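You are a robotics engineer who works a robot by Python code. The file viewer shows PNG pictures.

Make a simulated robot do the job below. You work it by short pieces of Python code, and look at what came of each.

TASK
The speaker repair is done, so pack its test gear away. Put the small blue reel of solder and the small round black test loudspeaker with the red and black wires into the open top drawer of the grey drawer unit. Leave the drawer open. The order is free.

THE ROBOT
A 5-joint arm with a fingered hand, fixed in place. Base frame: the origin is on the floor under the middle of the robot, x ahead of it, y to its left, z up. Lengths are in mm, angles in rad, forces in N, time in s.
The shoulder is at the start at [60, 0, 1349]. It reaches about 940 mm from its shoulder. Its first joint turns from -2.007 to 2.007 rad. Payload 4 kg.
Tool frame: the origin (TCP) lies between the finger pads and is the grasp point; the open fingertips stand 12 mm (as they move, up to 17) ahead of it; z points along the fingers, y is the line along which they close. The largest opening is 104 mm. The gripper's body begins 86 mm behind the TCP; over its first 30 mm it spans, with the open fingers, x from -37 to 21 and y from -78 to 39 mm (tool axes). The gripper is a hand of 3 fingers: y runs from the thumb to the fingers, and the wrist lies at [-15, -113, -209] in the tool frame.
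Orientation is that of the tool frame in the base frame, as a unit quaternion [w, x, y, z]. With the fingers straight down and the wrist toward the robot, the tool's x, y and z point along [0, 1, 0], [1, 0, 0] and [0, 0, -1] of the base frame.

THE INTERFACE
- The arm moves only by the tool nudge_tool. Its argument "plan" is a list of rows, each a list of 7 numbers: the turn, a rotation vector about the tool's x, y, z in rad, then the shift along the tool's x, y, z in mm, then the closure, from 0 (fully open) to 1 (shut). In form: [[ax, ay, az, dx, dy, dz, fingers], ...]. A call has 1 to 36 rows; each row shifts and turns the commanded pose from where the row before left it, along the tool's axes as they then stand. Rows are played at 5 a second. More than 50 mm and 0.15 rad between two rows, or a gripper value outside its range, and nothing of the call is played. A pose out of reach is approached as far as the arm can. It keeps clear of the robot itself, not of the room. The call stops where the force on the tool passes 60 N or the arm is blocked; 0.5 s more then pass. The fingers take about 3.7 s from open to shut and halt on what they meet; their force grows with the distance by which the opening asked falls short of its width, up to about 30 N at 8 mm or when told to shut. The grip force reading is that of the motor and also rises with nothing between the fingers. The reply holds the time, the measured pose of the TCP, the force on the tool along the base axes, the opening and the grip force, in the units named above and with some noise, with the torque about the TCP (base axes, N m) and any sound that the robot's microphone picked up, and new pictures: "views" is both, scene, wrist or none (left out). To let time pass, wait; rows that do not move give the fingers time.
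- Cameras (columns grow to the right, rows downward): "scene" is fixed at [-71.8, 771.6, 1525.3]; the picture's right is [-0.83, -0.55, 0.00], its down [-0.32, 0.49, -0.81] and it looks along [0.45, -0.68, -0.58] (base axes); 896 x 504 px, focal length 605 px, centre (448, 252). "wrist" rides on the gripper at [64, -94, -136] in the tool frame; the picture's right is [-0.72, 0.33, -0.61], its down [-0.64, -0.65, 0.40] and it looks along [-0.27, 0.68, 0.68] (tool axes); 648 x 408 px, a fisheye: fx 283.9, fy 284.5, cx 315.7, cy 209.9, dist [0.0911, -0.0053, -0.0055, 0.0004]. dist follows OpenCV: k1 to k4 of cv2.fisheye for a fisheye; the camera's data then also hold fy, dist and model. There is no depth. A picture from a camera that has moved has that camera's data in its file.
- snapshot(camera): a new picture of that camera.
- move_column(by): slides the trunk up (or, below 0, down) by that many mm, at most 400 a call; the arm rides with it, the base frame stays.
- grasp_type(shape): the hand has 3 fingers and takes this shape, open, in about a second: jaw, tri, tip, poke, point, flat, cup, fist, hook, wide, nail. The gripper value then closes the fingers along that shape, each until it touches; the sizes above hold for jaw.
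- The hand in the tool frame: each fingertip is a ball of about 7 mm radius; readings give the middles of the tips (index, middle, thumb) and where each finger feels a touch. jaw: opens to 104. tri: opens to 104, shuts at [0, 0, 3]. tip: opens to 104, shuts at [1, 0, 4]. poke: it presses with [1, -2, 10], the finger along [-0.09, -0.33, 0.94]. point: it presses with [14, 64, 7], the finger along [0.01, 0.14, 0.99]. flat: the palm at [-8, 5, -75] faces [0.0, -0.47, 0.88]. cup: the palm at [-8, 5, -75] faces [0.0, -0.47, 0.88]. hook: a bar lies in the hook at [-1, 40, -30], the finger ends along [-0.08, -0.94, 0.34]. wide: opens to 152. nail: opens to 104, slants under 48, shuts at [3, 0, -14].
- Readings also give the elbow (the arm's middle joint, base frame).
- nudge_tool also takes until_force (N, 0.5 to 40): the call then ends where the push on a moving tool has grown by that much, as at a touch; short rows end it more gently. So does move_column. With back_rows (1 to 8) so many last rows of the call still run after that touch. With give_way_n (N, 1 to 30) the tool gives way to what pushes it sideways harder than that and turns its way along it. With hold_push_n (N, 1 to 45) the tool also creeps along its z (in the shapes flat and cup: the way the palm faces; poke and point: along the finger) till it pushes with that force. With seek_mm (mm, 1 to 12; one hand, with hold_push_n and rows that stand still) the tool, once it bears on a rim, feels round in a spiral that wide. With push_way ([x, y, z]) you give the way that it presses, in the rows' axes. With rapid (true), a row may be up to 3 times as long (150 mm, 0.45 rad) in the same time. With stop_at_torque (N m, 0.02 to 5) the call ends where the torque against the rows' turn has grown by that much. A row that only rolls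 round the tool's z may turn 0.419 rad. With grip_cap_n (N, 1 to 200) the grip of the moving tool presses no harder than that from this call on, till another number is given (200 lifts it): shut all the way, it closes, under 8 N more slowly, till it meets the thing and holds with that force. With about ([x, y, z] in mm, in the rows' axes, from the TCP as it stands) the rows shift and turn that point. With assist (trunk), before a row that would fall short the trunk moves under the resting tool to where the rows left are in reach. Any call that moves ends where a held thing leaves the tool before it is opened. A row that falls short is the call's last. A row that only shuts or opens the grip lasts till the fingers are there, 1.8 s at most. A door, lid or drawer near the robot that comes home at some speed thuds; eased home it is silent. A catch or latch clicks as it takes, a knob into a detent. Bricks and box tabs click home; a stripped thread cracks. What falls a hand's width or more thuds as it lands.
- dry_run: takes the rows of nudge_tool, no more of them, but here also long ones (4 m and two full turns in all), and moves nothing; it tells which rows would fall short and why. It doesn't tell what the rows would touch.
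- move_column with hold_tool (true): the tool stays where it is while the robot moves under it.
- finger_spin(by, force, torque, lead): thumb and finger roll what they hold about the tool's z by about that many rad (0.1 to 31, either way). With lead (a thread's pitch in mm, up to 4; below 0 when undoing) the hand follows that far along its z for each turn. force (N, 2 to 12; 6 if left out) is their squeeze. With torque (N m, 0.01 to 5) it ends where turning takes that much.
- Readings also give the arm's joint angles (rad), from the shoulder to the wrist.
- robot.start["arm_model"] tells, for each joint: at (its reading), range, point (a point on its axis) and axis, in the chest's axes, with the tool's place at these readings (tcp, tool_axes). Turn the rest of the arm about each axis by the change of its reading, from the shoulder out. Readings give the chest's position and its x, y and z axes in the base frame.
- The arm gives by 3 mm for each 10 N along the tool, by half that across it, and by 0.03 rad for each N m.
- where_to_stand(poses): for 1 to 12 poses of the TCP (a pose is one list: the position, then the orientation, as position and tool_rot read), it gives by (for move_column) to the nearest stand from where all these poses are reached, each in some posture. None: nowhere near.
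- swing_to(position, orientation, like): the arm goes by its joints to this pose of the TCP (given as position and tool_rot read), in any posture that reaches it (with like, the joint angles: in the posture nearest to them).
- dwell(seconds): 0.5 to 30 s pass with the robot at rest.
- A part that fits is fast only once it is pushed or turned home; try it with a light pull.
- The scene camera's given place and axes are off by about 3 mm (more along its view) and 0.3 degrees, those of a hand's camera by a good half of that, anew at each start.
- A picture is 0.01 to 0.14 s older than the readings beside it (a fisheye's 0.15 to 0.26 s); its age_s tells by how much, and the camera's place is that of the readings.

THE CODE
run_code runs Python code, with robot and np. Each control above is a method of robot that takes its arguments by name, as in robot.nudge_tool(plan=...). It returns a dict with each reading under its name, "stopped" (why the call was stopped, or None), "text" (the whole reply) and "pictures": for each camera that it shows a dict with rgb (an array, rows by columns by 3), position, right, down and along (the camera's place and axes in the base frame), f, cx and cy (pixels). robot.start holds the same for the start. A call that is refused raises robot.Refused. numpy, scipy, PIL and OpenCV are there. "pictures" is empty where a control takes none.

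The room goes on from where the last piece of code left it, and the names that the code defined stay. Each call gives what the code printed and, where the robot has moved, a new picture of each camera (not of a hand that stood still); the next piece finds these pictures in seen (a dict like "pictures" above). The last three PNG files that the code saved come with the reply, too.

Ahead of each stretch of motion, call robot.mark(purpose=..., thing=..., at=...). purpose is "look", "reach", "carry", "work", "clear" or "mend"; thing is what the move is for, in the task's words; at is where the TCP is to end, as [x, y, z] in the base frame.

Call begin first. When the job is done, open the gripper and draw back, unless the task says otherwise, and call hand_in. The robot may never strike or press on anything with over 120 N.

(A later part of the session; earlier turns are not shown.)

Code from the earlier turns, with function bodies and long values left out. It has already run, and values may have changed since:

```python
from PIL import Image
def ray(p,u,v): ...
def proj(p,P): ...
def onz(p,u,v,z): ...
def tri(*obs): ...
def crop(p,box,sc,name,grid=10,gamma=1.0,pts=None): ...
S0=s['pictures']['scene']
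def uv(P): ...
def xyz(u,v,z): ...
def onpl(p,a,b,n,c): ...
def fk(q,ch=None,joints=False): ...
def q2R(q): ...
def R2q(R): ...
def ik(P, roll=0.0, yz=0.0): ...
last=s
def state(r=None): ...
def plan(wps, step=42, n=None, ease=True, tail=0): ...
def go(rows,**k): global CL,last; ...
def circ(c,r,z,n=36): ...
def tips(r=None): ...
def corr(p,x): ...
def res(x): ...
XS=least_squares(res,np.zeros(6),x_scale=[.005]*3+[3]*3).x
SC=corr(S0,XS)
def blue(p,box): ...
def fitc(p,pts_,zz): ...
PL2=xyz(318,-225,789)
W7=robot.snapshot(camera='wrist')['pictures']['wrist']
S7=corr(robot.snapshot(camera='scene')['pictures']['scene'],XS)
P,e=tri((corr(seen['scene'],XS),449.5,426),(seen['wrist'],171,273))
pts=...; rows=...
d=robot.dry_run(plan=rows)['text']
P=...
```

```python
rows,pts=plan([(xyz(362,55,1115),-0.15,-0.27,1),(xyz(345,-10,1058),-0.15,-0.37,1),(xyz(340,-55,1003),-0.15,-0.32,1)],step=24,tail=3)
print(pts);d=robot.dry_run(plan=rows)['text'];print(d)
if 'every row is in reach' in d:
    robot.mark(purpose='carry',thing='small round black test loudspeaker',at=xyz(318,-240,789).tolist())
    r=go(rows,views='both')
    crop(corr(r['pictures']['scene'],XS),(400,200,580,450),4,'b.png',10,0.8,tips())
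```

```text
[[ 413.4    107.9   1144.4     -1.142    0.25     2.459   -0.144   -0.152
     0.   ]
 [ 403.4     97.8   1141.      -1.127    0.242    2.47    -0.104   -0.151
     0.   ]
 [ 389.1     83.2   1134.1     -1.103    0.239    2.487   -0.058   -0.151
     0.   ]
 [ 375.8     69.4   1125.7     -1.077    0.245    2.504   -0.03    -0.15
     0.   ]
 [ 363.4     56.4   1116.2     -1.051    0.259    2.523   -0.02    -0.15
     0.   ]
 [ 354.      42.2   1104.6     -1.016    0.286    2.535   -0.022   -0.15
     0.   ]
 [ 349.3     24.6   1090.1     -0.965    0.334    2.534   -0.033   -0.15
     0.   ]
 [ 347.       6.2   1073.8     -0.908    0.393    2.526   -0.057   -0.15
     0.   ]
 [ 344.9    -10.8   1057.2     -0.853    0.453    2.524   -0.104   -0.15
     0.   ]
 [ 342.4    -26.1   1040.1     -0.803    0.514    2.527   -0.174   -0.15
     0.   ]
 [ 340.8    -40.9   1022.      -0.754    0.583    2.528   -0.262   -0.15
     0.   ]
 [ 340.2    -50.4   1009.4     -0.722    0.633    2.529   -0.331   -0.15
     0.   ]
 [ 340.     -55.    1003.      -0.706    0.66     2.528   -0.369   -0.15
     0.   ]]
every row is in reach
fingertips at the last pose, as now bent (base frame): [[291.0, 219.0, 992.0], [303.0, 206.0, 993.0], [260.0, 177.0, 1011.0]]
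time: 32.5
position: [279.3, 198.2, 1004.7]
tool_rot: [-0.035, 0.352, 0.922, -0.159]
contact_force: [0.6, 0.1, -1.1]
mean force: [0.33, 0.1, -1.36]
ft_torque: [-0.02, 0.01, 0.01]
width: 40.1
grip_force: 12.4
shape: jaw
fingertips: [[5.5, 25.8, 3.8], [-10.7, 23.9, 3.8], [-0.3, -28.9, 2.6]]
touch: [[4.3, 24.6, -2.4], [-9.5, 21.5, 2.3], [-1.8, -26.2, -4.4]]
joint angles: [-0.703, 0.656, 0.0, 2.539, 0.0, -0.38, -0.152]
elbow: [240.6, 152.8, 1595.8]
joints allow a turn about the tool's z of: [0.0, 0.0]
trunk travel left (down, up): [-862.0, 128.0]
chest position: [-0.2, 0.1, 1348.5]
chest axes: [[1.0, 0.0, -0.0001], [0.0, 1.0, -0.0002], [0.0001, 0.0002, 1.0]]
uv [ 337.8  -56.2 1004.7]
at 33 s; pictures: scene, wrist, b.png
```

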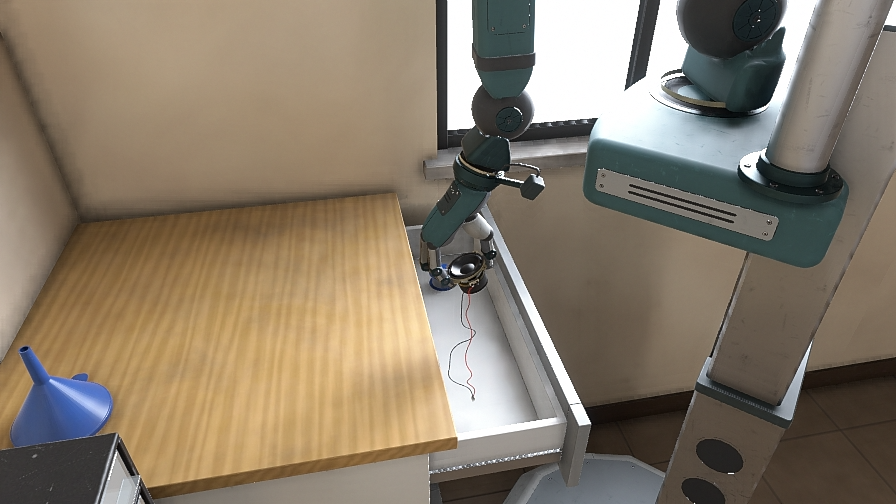

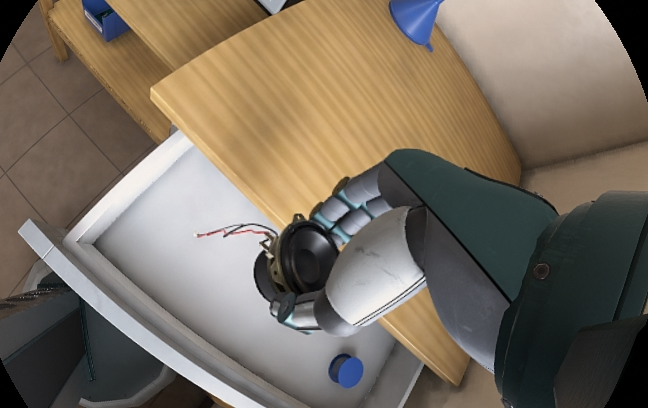

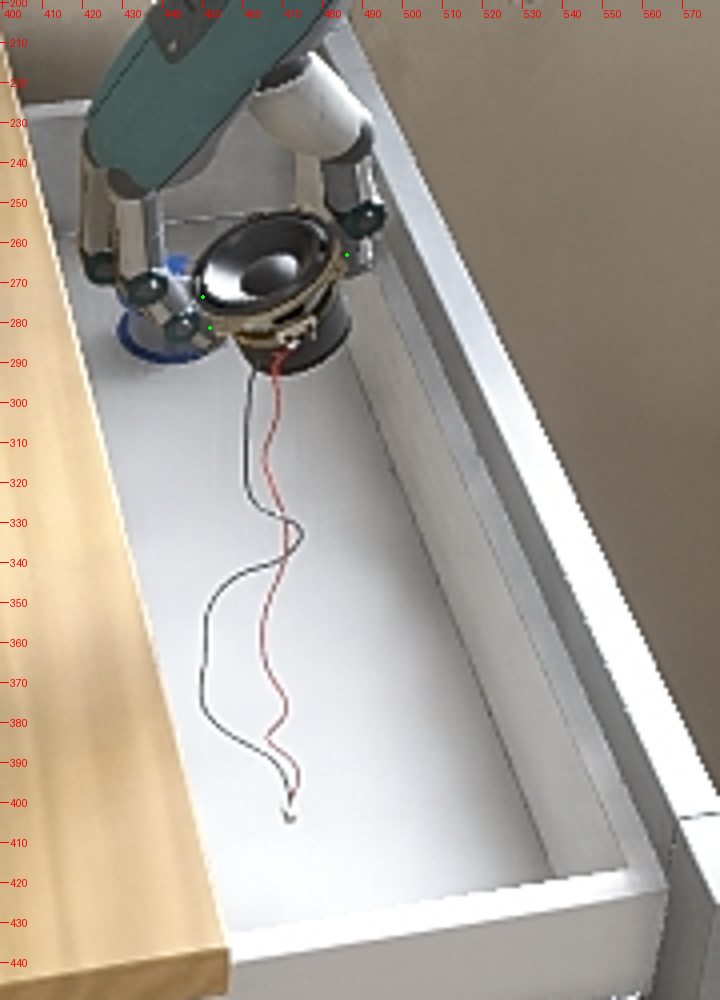

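```python
print('reel',uv(onz(r['pictures']['wrist'],349,372,787)))
rows,pts=plan([(xyz(328,-105,960),-0.15,-0.2,1),(xyz(313,-175,905),-0.15,-0.06,1),(xyz(311,-225,845),-0.15,0,1),(xyz(318,-240,803),-0.15,0,1)],step=26)
HP=np.array([(24,60,-35),(24,50,-80),(21,39,-116),(-28,60,-35),(-37,-78,-116),(21,-78,-116),(-20,-55,-60),(-15,-45,0),(64,-94,-118),(-15,-103,-129)])
def clr(P,R):
    Q=np.array([uv(P+R@h) for h in HP])
    a=np.hypot(np.maximum(388-Q[:,0],0),np.maximum(np.maximum(Q[:,2]-895,875-Q[:,2]),0)).min()
    b=np.hypot(np.maximum(Q[:,0]-228,0),np.maximum(Q[:,2]-875,0)).min();return round(a),round(b)
ok=True
for p,yz in zip(pts,np.interp(-pts[:,1],[56,105,175,225],[-.32,-.2,-.06,0])):
    P,R=fk(np.array([p[3],p[4],0,p[5],0,p[6],p[7]]));c_=clr(P,R);print(p[:3],p[5].round(3),c_);ok&=min(c_)>8
P=xyz(318,-240,788);print(clr(P,ik(P,-.15,0)[1]))
d=robot.dry_run(plan=rows)['text'];print(d)
if ok and 'every row is in reach' in d:
    robot.mark(purpose='carry',thing='small round black test loudspeaker',at=xyz(318,-240,789).tolist())
    r=go(rows)
    if r['stopped'] is None and np.linalg.norm(r['contact_force'])<3.5:
        dn=state()[1].T@np.array([0,0,-3.])
        r=go([[0,0,0,*map(float,dn),1]]*8,until_force=3)
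```

```text
reel [ 323.  -328.6  787. ]
[336.8 -61.5 999.5] 2.543 (118, 154)
[334.6 -72.4 989.1] 2.549 (110, 142)
[331.3 -89.  973.9] 2.552 (97, 125)
[ 327.8 -106.   959.1] 2.546 (85, 109)
[ 323.7 -123.9  945.2] 2.534 (73, 93)
[ 319.3 -142.3  931.8] 2.517 (62, 77)
[ 315.3 -160.4  917.9] 2.49 (51, 63)
[ 312.7 -177.4  902.7] 2.45 (38, 49)
[ 310.6 -194.4  885.7] 2.401 (24, 38)
[ 309.5 -210.7  867.3] 2.342 (13, 35)
[ 310.6 -223.7  847.6] 2.275 (12, 36)
[ 313.8 -233.   826.3] 2.201 (18, 33)
[ 316.4 -238.   810.9] 2.147 (13, 34)
[ 318. -240.  803.] 2.119 (11, 35)
(15, 33)
every row is in reach
fingertips at the last pose, as now bent (base frame): [[418.0, 64.0, 798.0], [420.0, 47.0, 800.0], [366.0, 45.0, 800.0]]
time: 38.0
position: [393.6, 52.3, 802.5]
tool_rot: [0.037, 0.615, 0.788, -0.027]
contact_force: [0.6, 0.0, -1.4]
ft_torque: [0.01, -0.05, 0.0]
width: 40.1
grip_force: 12.1
shape: jaw
fingertips: [[5.5, 25.8, 3.8], [-10.7, 23.9, 3.8], [-0.3, -28.9, 2.6]]
touch: [[5.3, 24.5, -2.4], [-8.5, 20.5, 1.5], [-0.9, -25.9, -4.1]]
joint angles: [-0.127, 1.461, 0.0, 2.122, 0.0, -1.096, -0.15]
elbow: [397.0, 43.5, 1347.7]
joints allow a turn about the tool's z of: [0.0, 0.0]
trunk travel left (down, up): [-862.0, 128.0]
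chest position: [-0.2, 0.1, 1348.6]
chest axes: [[1.0, 0.0, -0.0001], [0.0, 1.0, -0.0001], [0.0001, 0.0001, 1.0]]
uv [ 316.1 -240.2  802.5]
time: 39.9
position: [394.3, 52.6, 789.0]
tool_rot: [0.037, 0.615, 0.788, -0.027]
contact_force: [-0.3, -0.4, -1.4]
ft_torque: [0.0, -0.02, 0.02]
width: 40.1
grip_force: 11.5
shape: jaw
fingertips: [[5.8, 24.8, 3.6], [-10.9, 23.4, 3.2], [0.0, -29.2, 1.8]]
touch: [[4.8, 22.8, -0.8], [-7.6, 20.4, 1.8], [-1.1, -25.0, -4.1]]
joint angles: [-0.126, 1.501, 0.0, 2.079, 0.0, -1.089, -0.152]
elbow: [398.5, 42.5, 1337.1]
joints allow a turn about the tool's z of: [0.0, 0.0]
trunk travel left (down, up): [-862.0, 128.0]
chest position: [-0.3, -0.0, 1348.5]
chest axes: [[1.0, 0.0, 0.0], [0.0, 1.0, -0.0001], [0.0, 0.0001, 1.0]]
stopped in row 7: the force on the tool changed by as much as was asked; the commanded pose now lies on the row's line, as far along as the tool got
uv [ 316.8 -240.5  789. ]
at 40 s; pictures: scene, wrist
```

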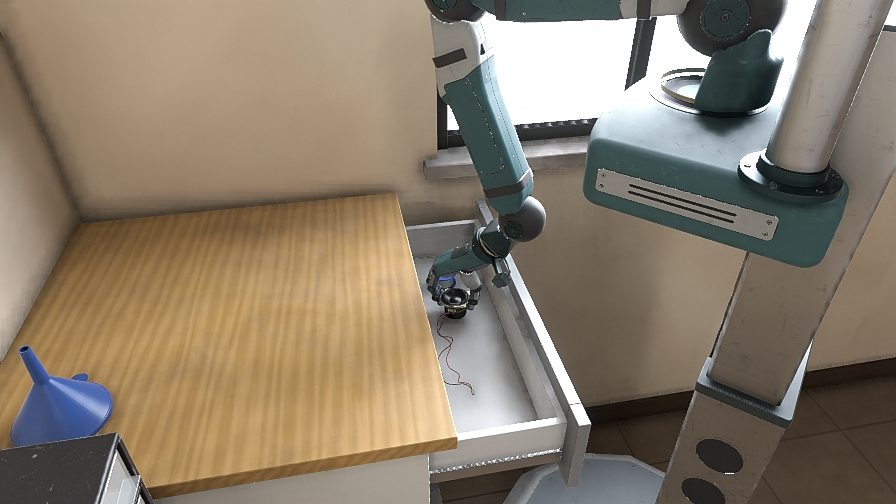

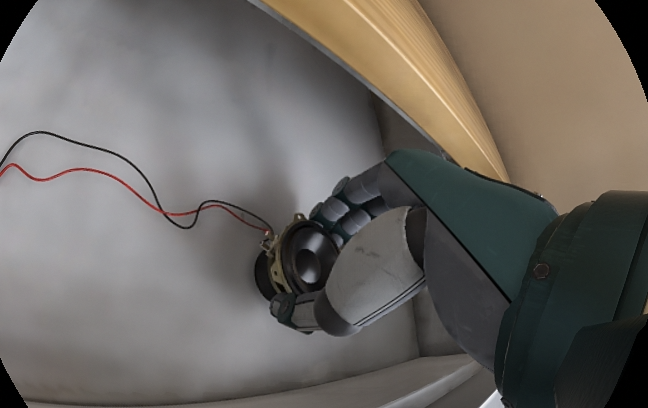

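```python
robot.mark(purpose='clear',thing='small round black test loudspeaker',at=list(last['position']))
r=go([[0,0,0,0,0,0,0.28]],views='both')
crop(r['pictures']['wrist'],(210,170,400,370),4,'a.png',10,0.7,tips())
crop(corr(r['pictures']['scene'],XS),(400,220,540,410),5,'b.png',10,0.8,tips())
```

```text
time: 41.6
position: [394.5, 52.6, 789.0]
tool_rot: [0.037, 0.615, 0.788, -0.027]
contact_force: [-0.2, -0.2, 0.1]
mean force: [0.08, 0.29, -0.63]
ft_torque: [0.02, 0.02, -0.02]
width: 73.0
grip_force: 0.0
shape: jaw
fingertips: [[6.8, 44.0, 3.9], [-11.2, 44.9, 4.3], [0.0, -47.0, 2.2]]
joint angles: [-0.126, 1.501, 0.0, 2.079, 0.0, -1.089, -0.15]
elbow: [398.5, 42.5, 1337.1]
joints allow a turn about the tool's z of: [0.0, 0.0]
trunk travel left (down, up): [-862.0, 128.0]
chest position: [-0.3, -0.0, 1348.6]
chest axes: [[1.0, 0.0, 0.0], [0.0, 1.0, -0.0001], [0.0, 0.0001, 1.0]]
uv [ 317.  -240.7  789. ]
at 42 s; pictures: scene, wrist, a.png, b.png
```

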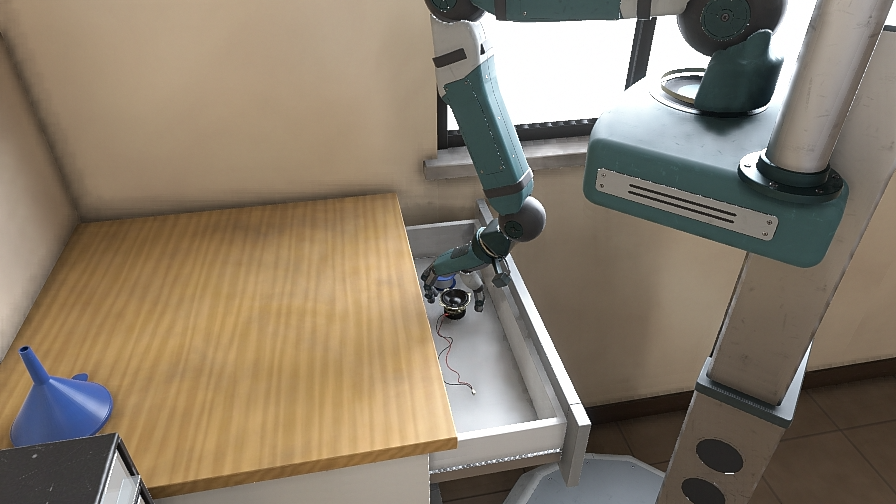

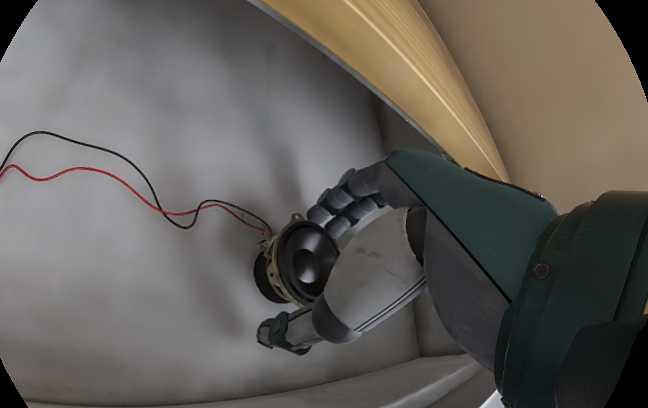

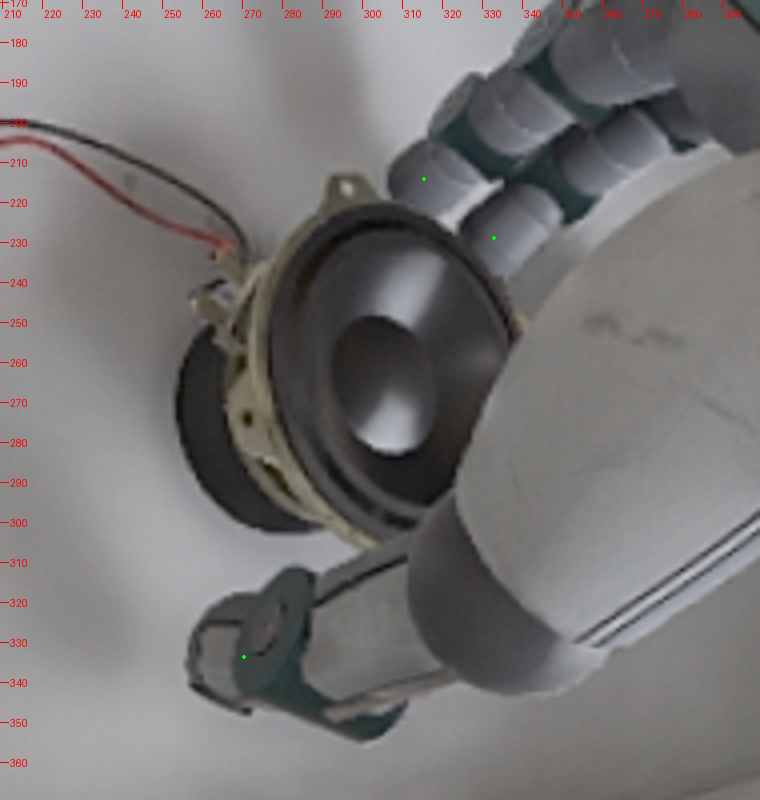

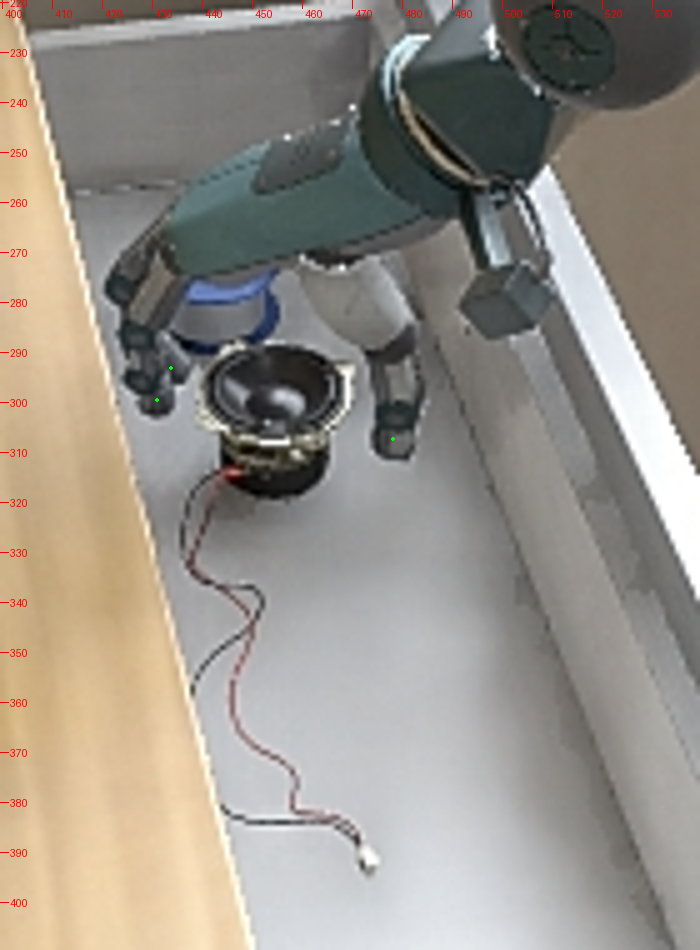

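```python
END=xyz(345,-290,1020)
rows,pts=plan([(xyz(315,-240,812),-0.15,0,.28),(xyz(302,-243,845),-0.15,0,.28),(xyz(304,-256,925),-0.12,0,.28),(END,-0.05,-0.03,.28)],step=30,tail=2)
print(pts);d=robot.dry_run(plan=rows)['text'];print(d)
if 'every row is in reach' in d:
    robot.mark(purpose='clear',thing='small round black test loudspeaker',at=END.tolist())
    r=go(rows,views='both')
    crop(r['pictures']['scene'],(380,170,620,504),3,'b.png',20,0.9)
    Image.fromarray(np.clip(np.abs(r['pictures']['scene']['rgb'].astype(int)-S0['rgb'])*3,0,255).astype(np.uint8)).save('c.png')
```

```text
[[ 316.5   -240.4    798.4     -0.127    1.472    2.108   -1.09    -0.15
     0.   ]
 [ 314.    -240.     816.4     -0.124    1.42     2.164   -1.094   -0.15
     0.   ]
 [ 302.5   -242.6    842.      -0.096    1.351    2.251   -1.111   -0.15
     0.   ]
 [ 300.4   -246.5    869.2     -0.082    1.265    2.321   -1.096   -0.146
     0.   ]
 [ 301.    -251.3    897.1     -0.071    1.169    2.383   -1.061   -0.134
     0.   ]
 [ 303.8   -255.8    924.      -0.065    1.071    2.434   -1.013   -0.121
     0.   ]
 [ 309.4   -261.2    949.3     -0.062    0.971    2.468   -0.944   -0.106
     0.   ]
 [ 318.4   -269.3    973.8     -0.06     0.869    2.481   -0.848   -0.09
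     0.   ]
 [ 330.3   -279.2    997.4     -0.06     0.772    2.474   -0.733   -0.071
     0.   ]
 [ 339.8   -286.4   1012.6     -0.061    0.714    2.457   -0.65    -0.057
     0.   ]
 [ 345.    -290.    1020.      -0.062    0.688    2.446   -0.609   -0.05
     0.   ]]
every row is in reach
fingertips at the last pose, as now bent (base frame): [[492.0, 49.0, 1014.0], [495.0, 31.0, 1014.0], [403.0, 33.0, 1018.0]]
time: 44.3
position: [450.5, 36.2, 1020.8]
tool_rot: [0.002, 0.67, 0.742, -0.02]
contact_force: [-0.8, -0.2, -0.2]
mean force: [0.16, 0.09, -0.13]
ft_torque: [-0.02, -0.03, 0.01]
width: 73.1
grip_force: 0.0
shape: jaw
fingertips: [[6.8, 44.0, 3.9], [-11.2, 44.9, 4.3], [0.0, -47.0, 2.2]]
joint angles: [-0.059, 0.684, 0.0, 2.449, 0.0, -0.611, -0.052]
elbow: [305.3, 14.0, 1590.4]
joints allow a turn about the tool's z of: [0.0, 0.0]
trunk travel left (down, up): [-862.0, 128.0]
chest position: [-0.3, -0.0, 1348.5]
chest axes: [[1.0, 0.0, 0.0], [0.0, 1.0, -0.0001], [0.0, 0.0001, 1.0]]
uv [ 345.2 -291.8 1020.8]
at 44 s; pictures: scene, wrist, b.png, c.png
```

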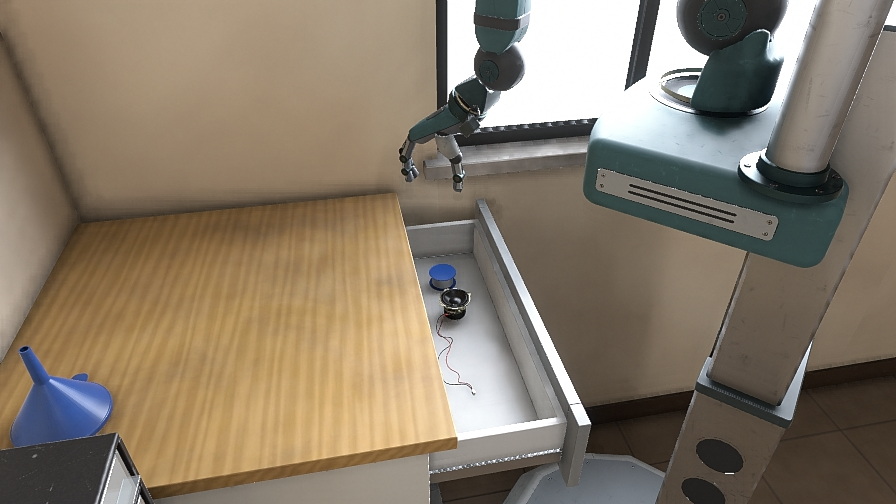

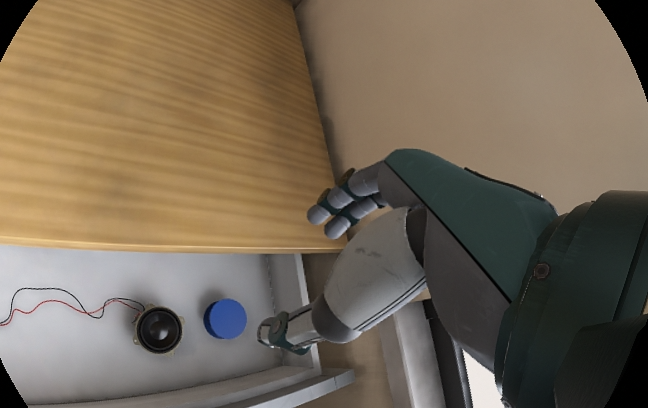

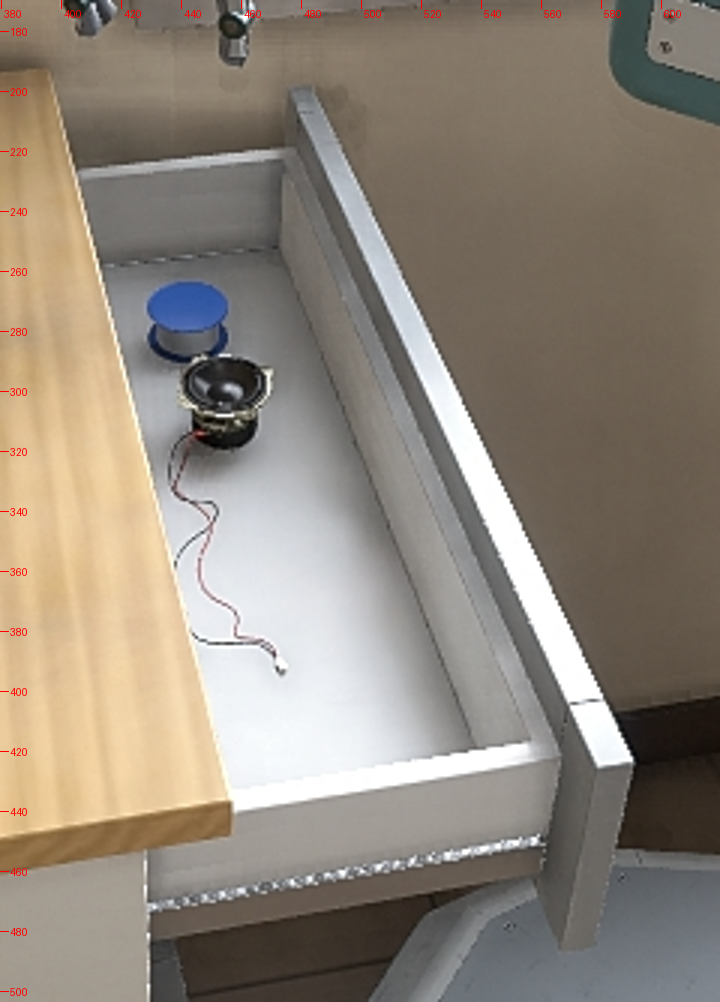

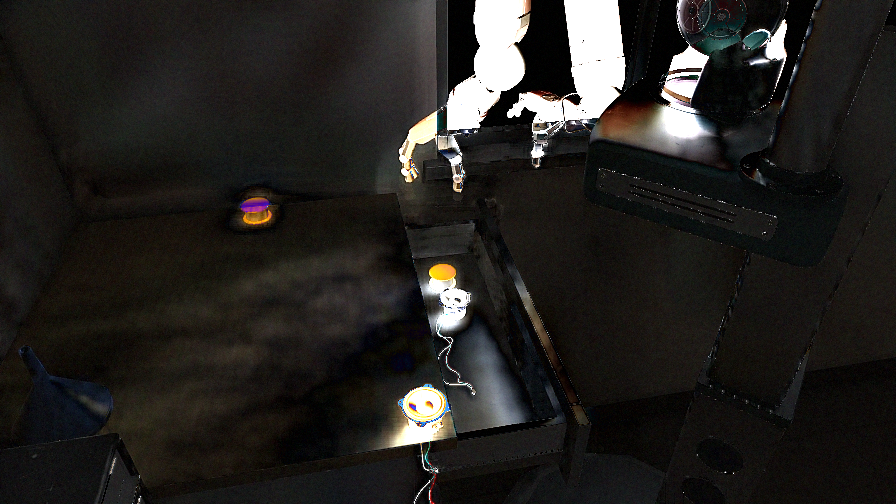

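Request:
hand_in()

```text
Handed in.
```

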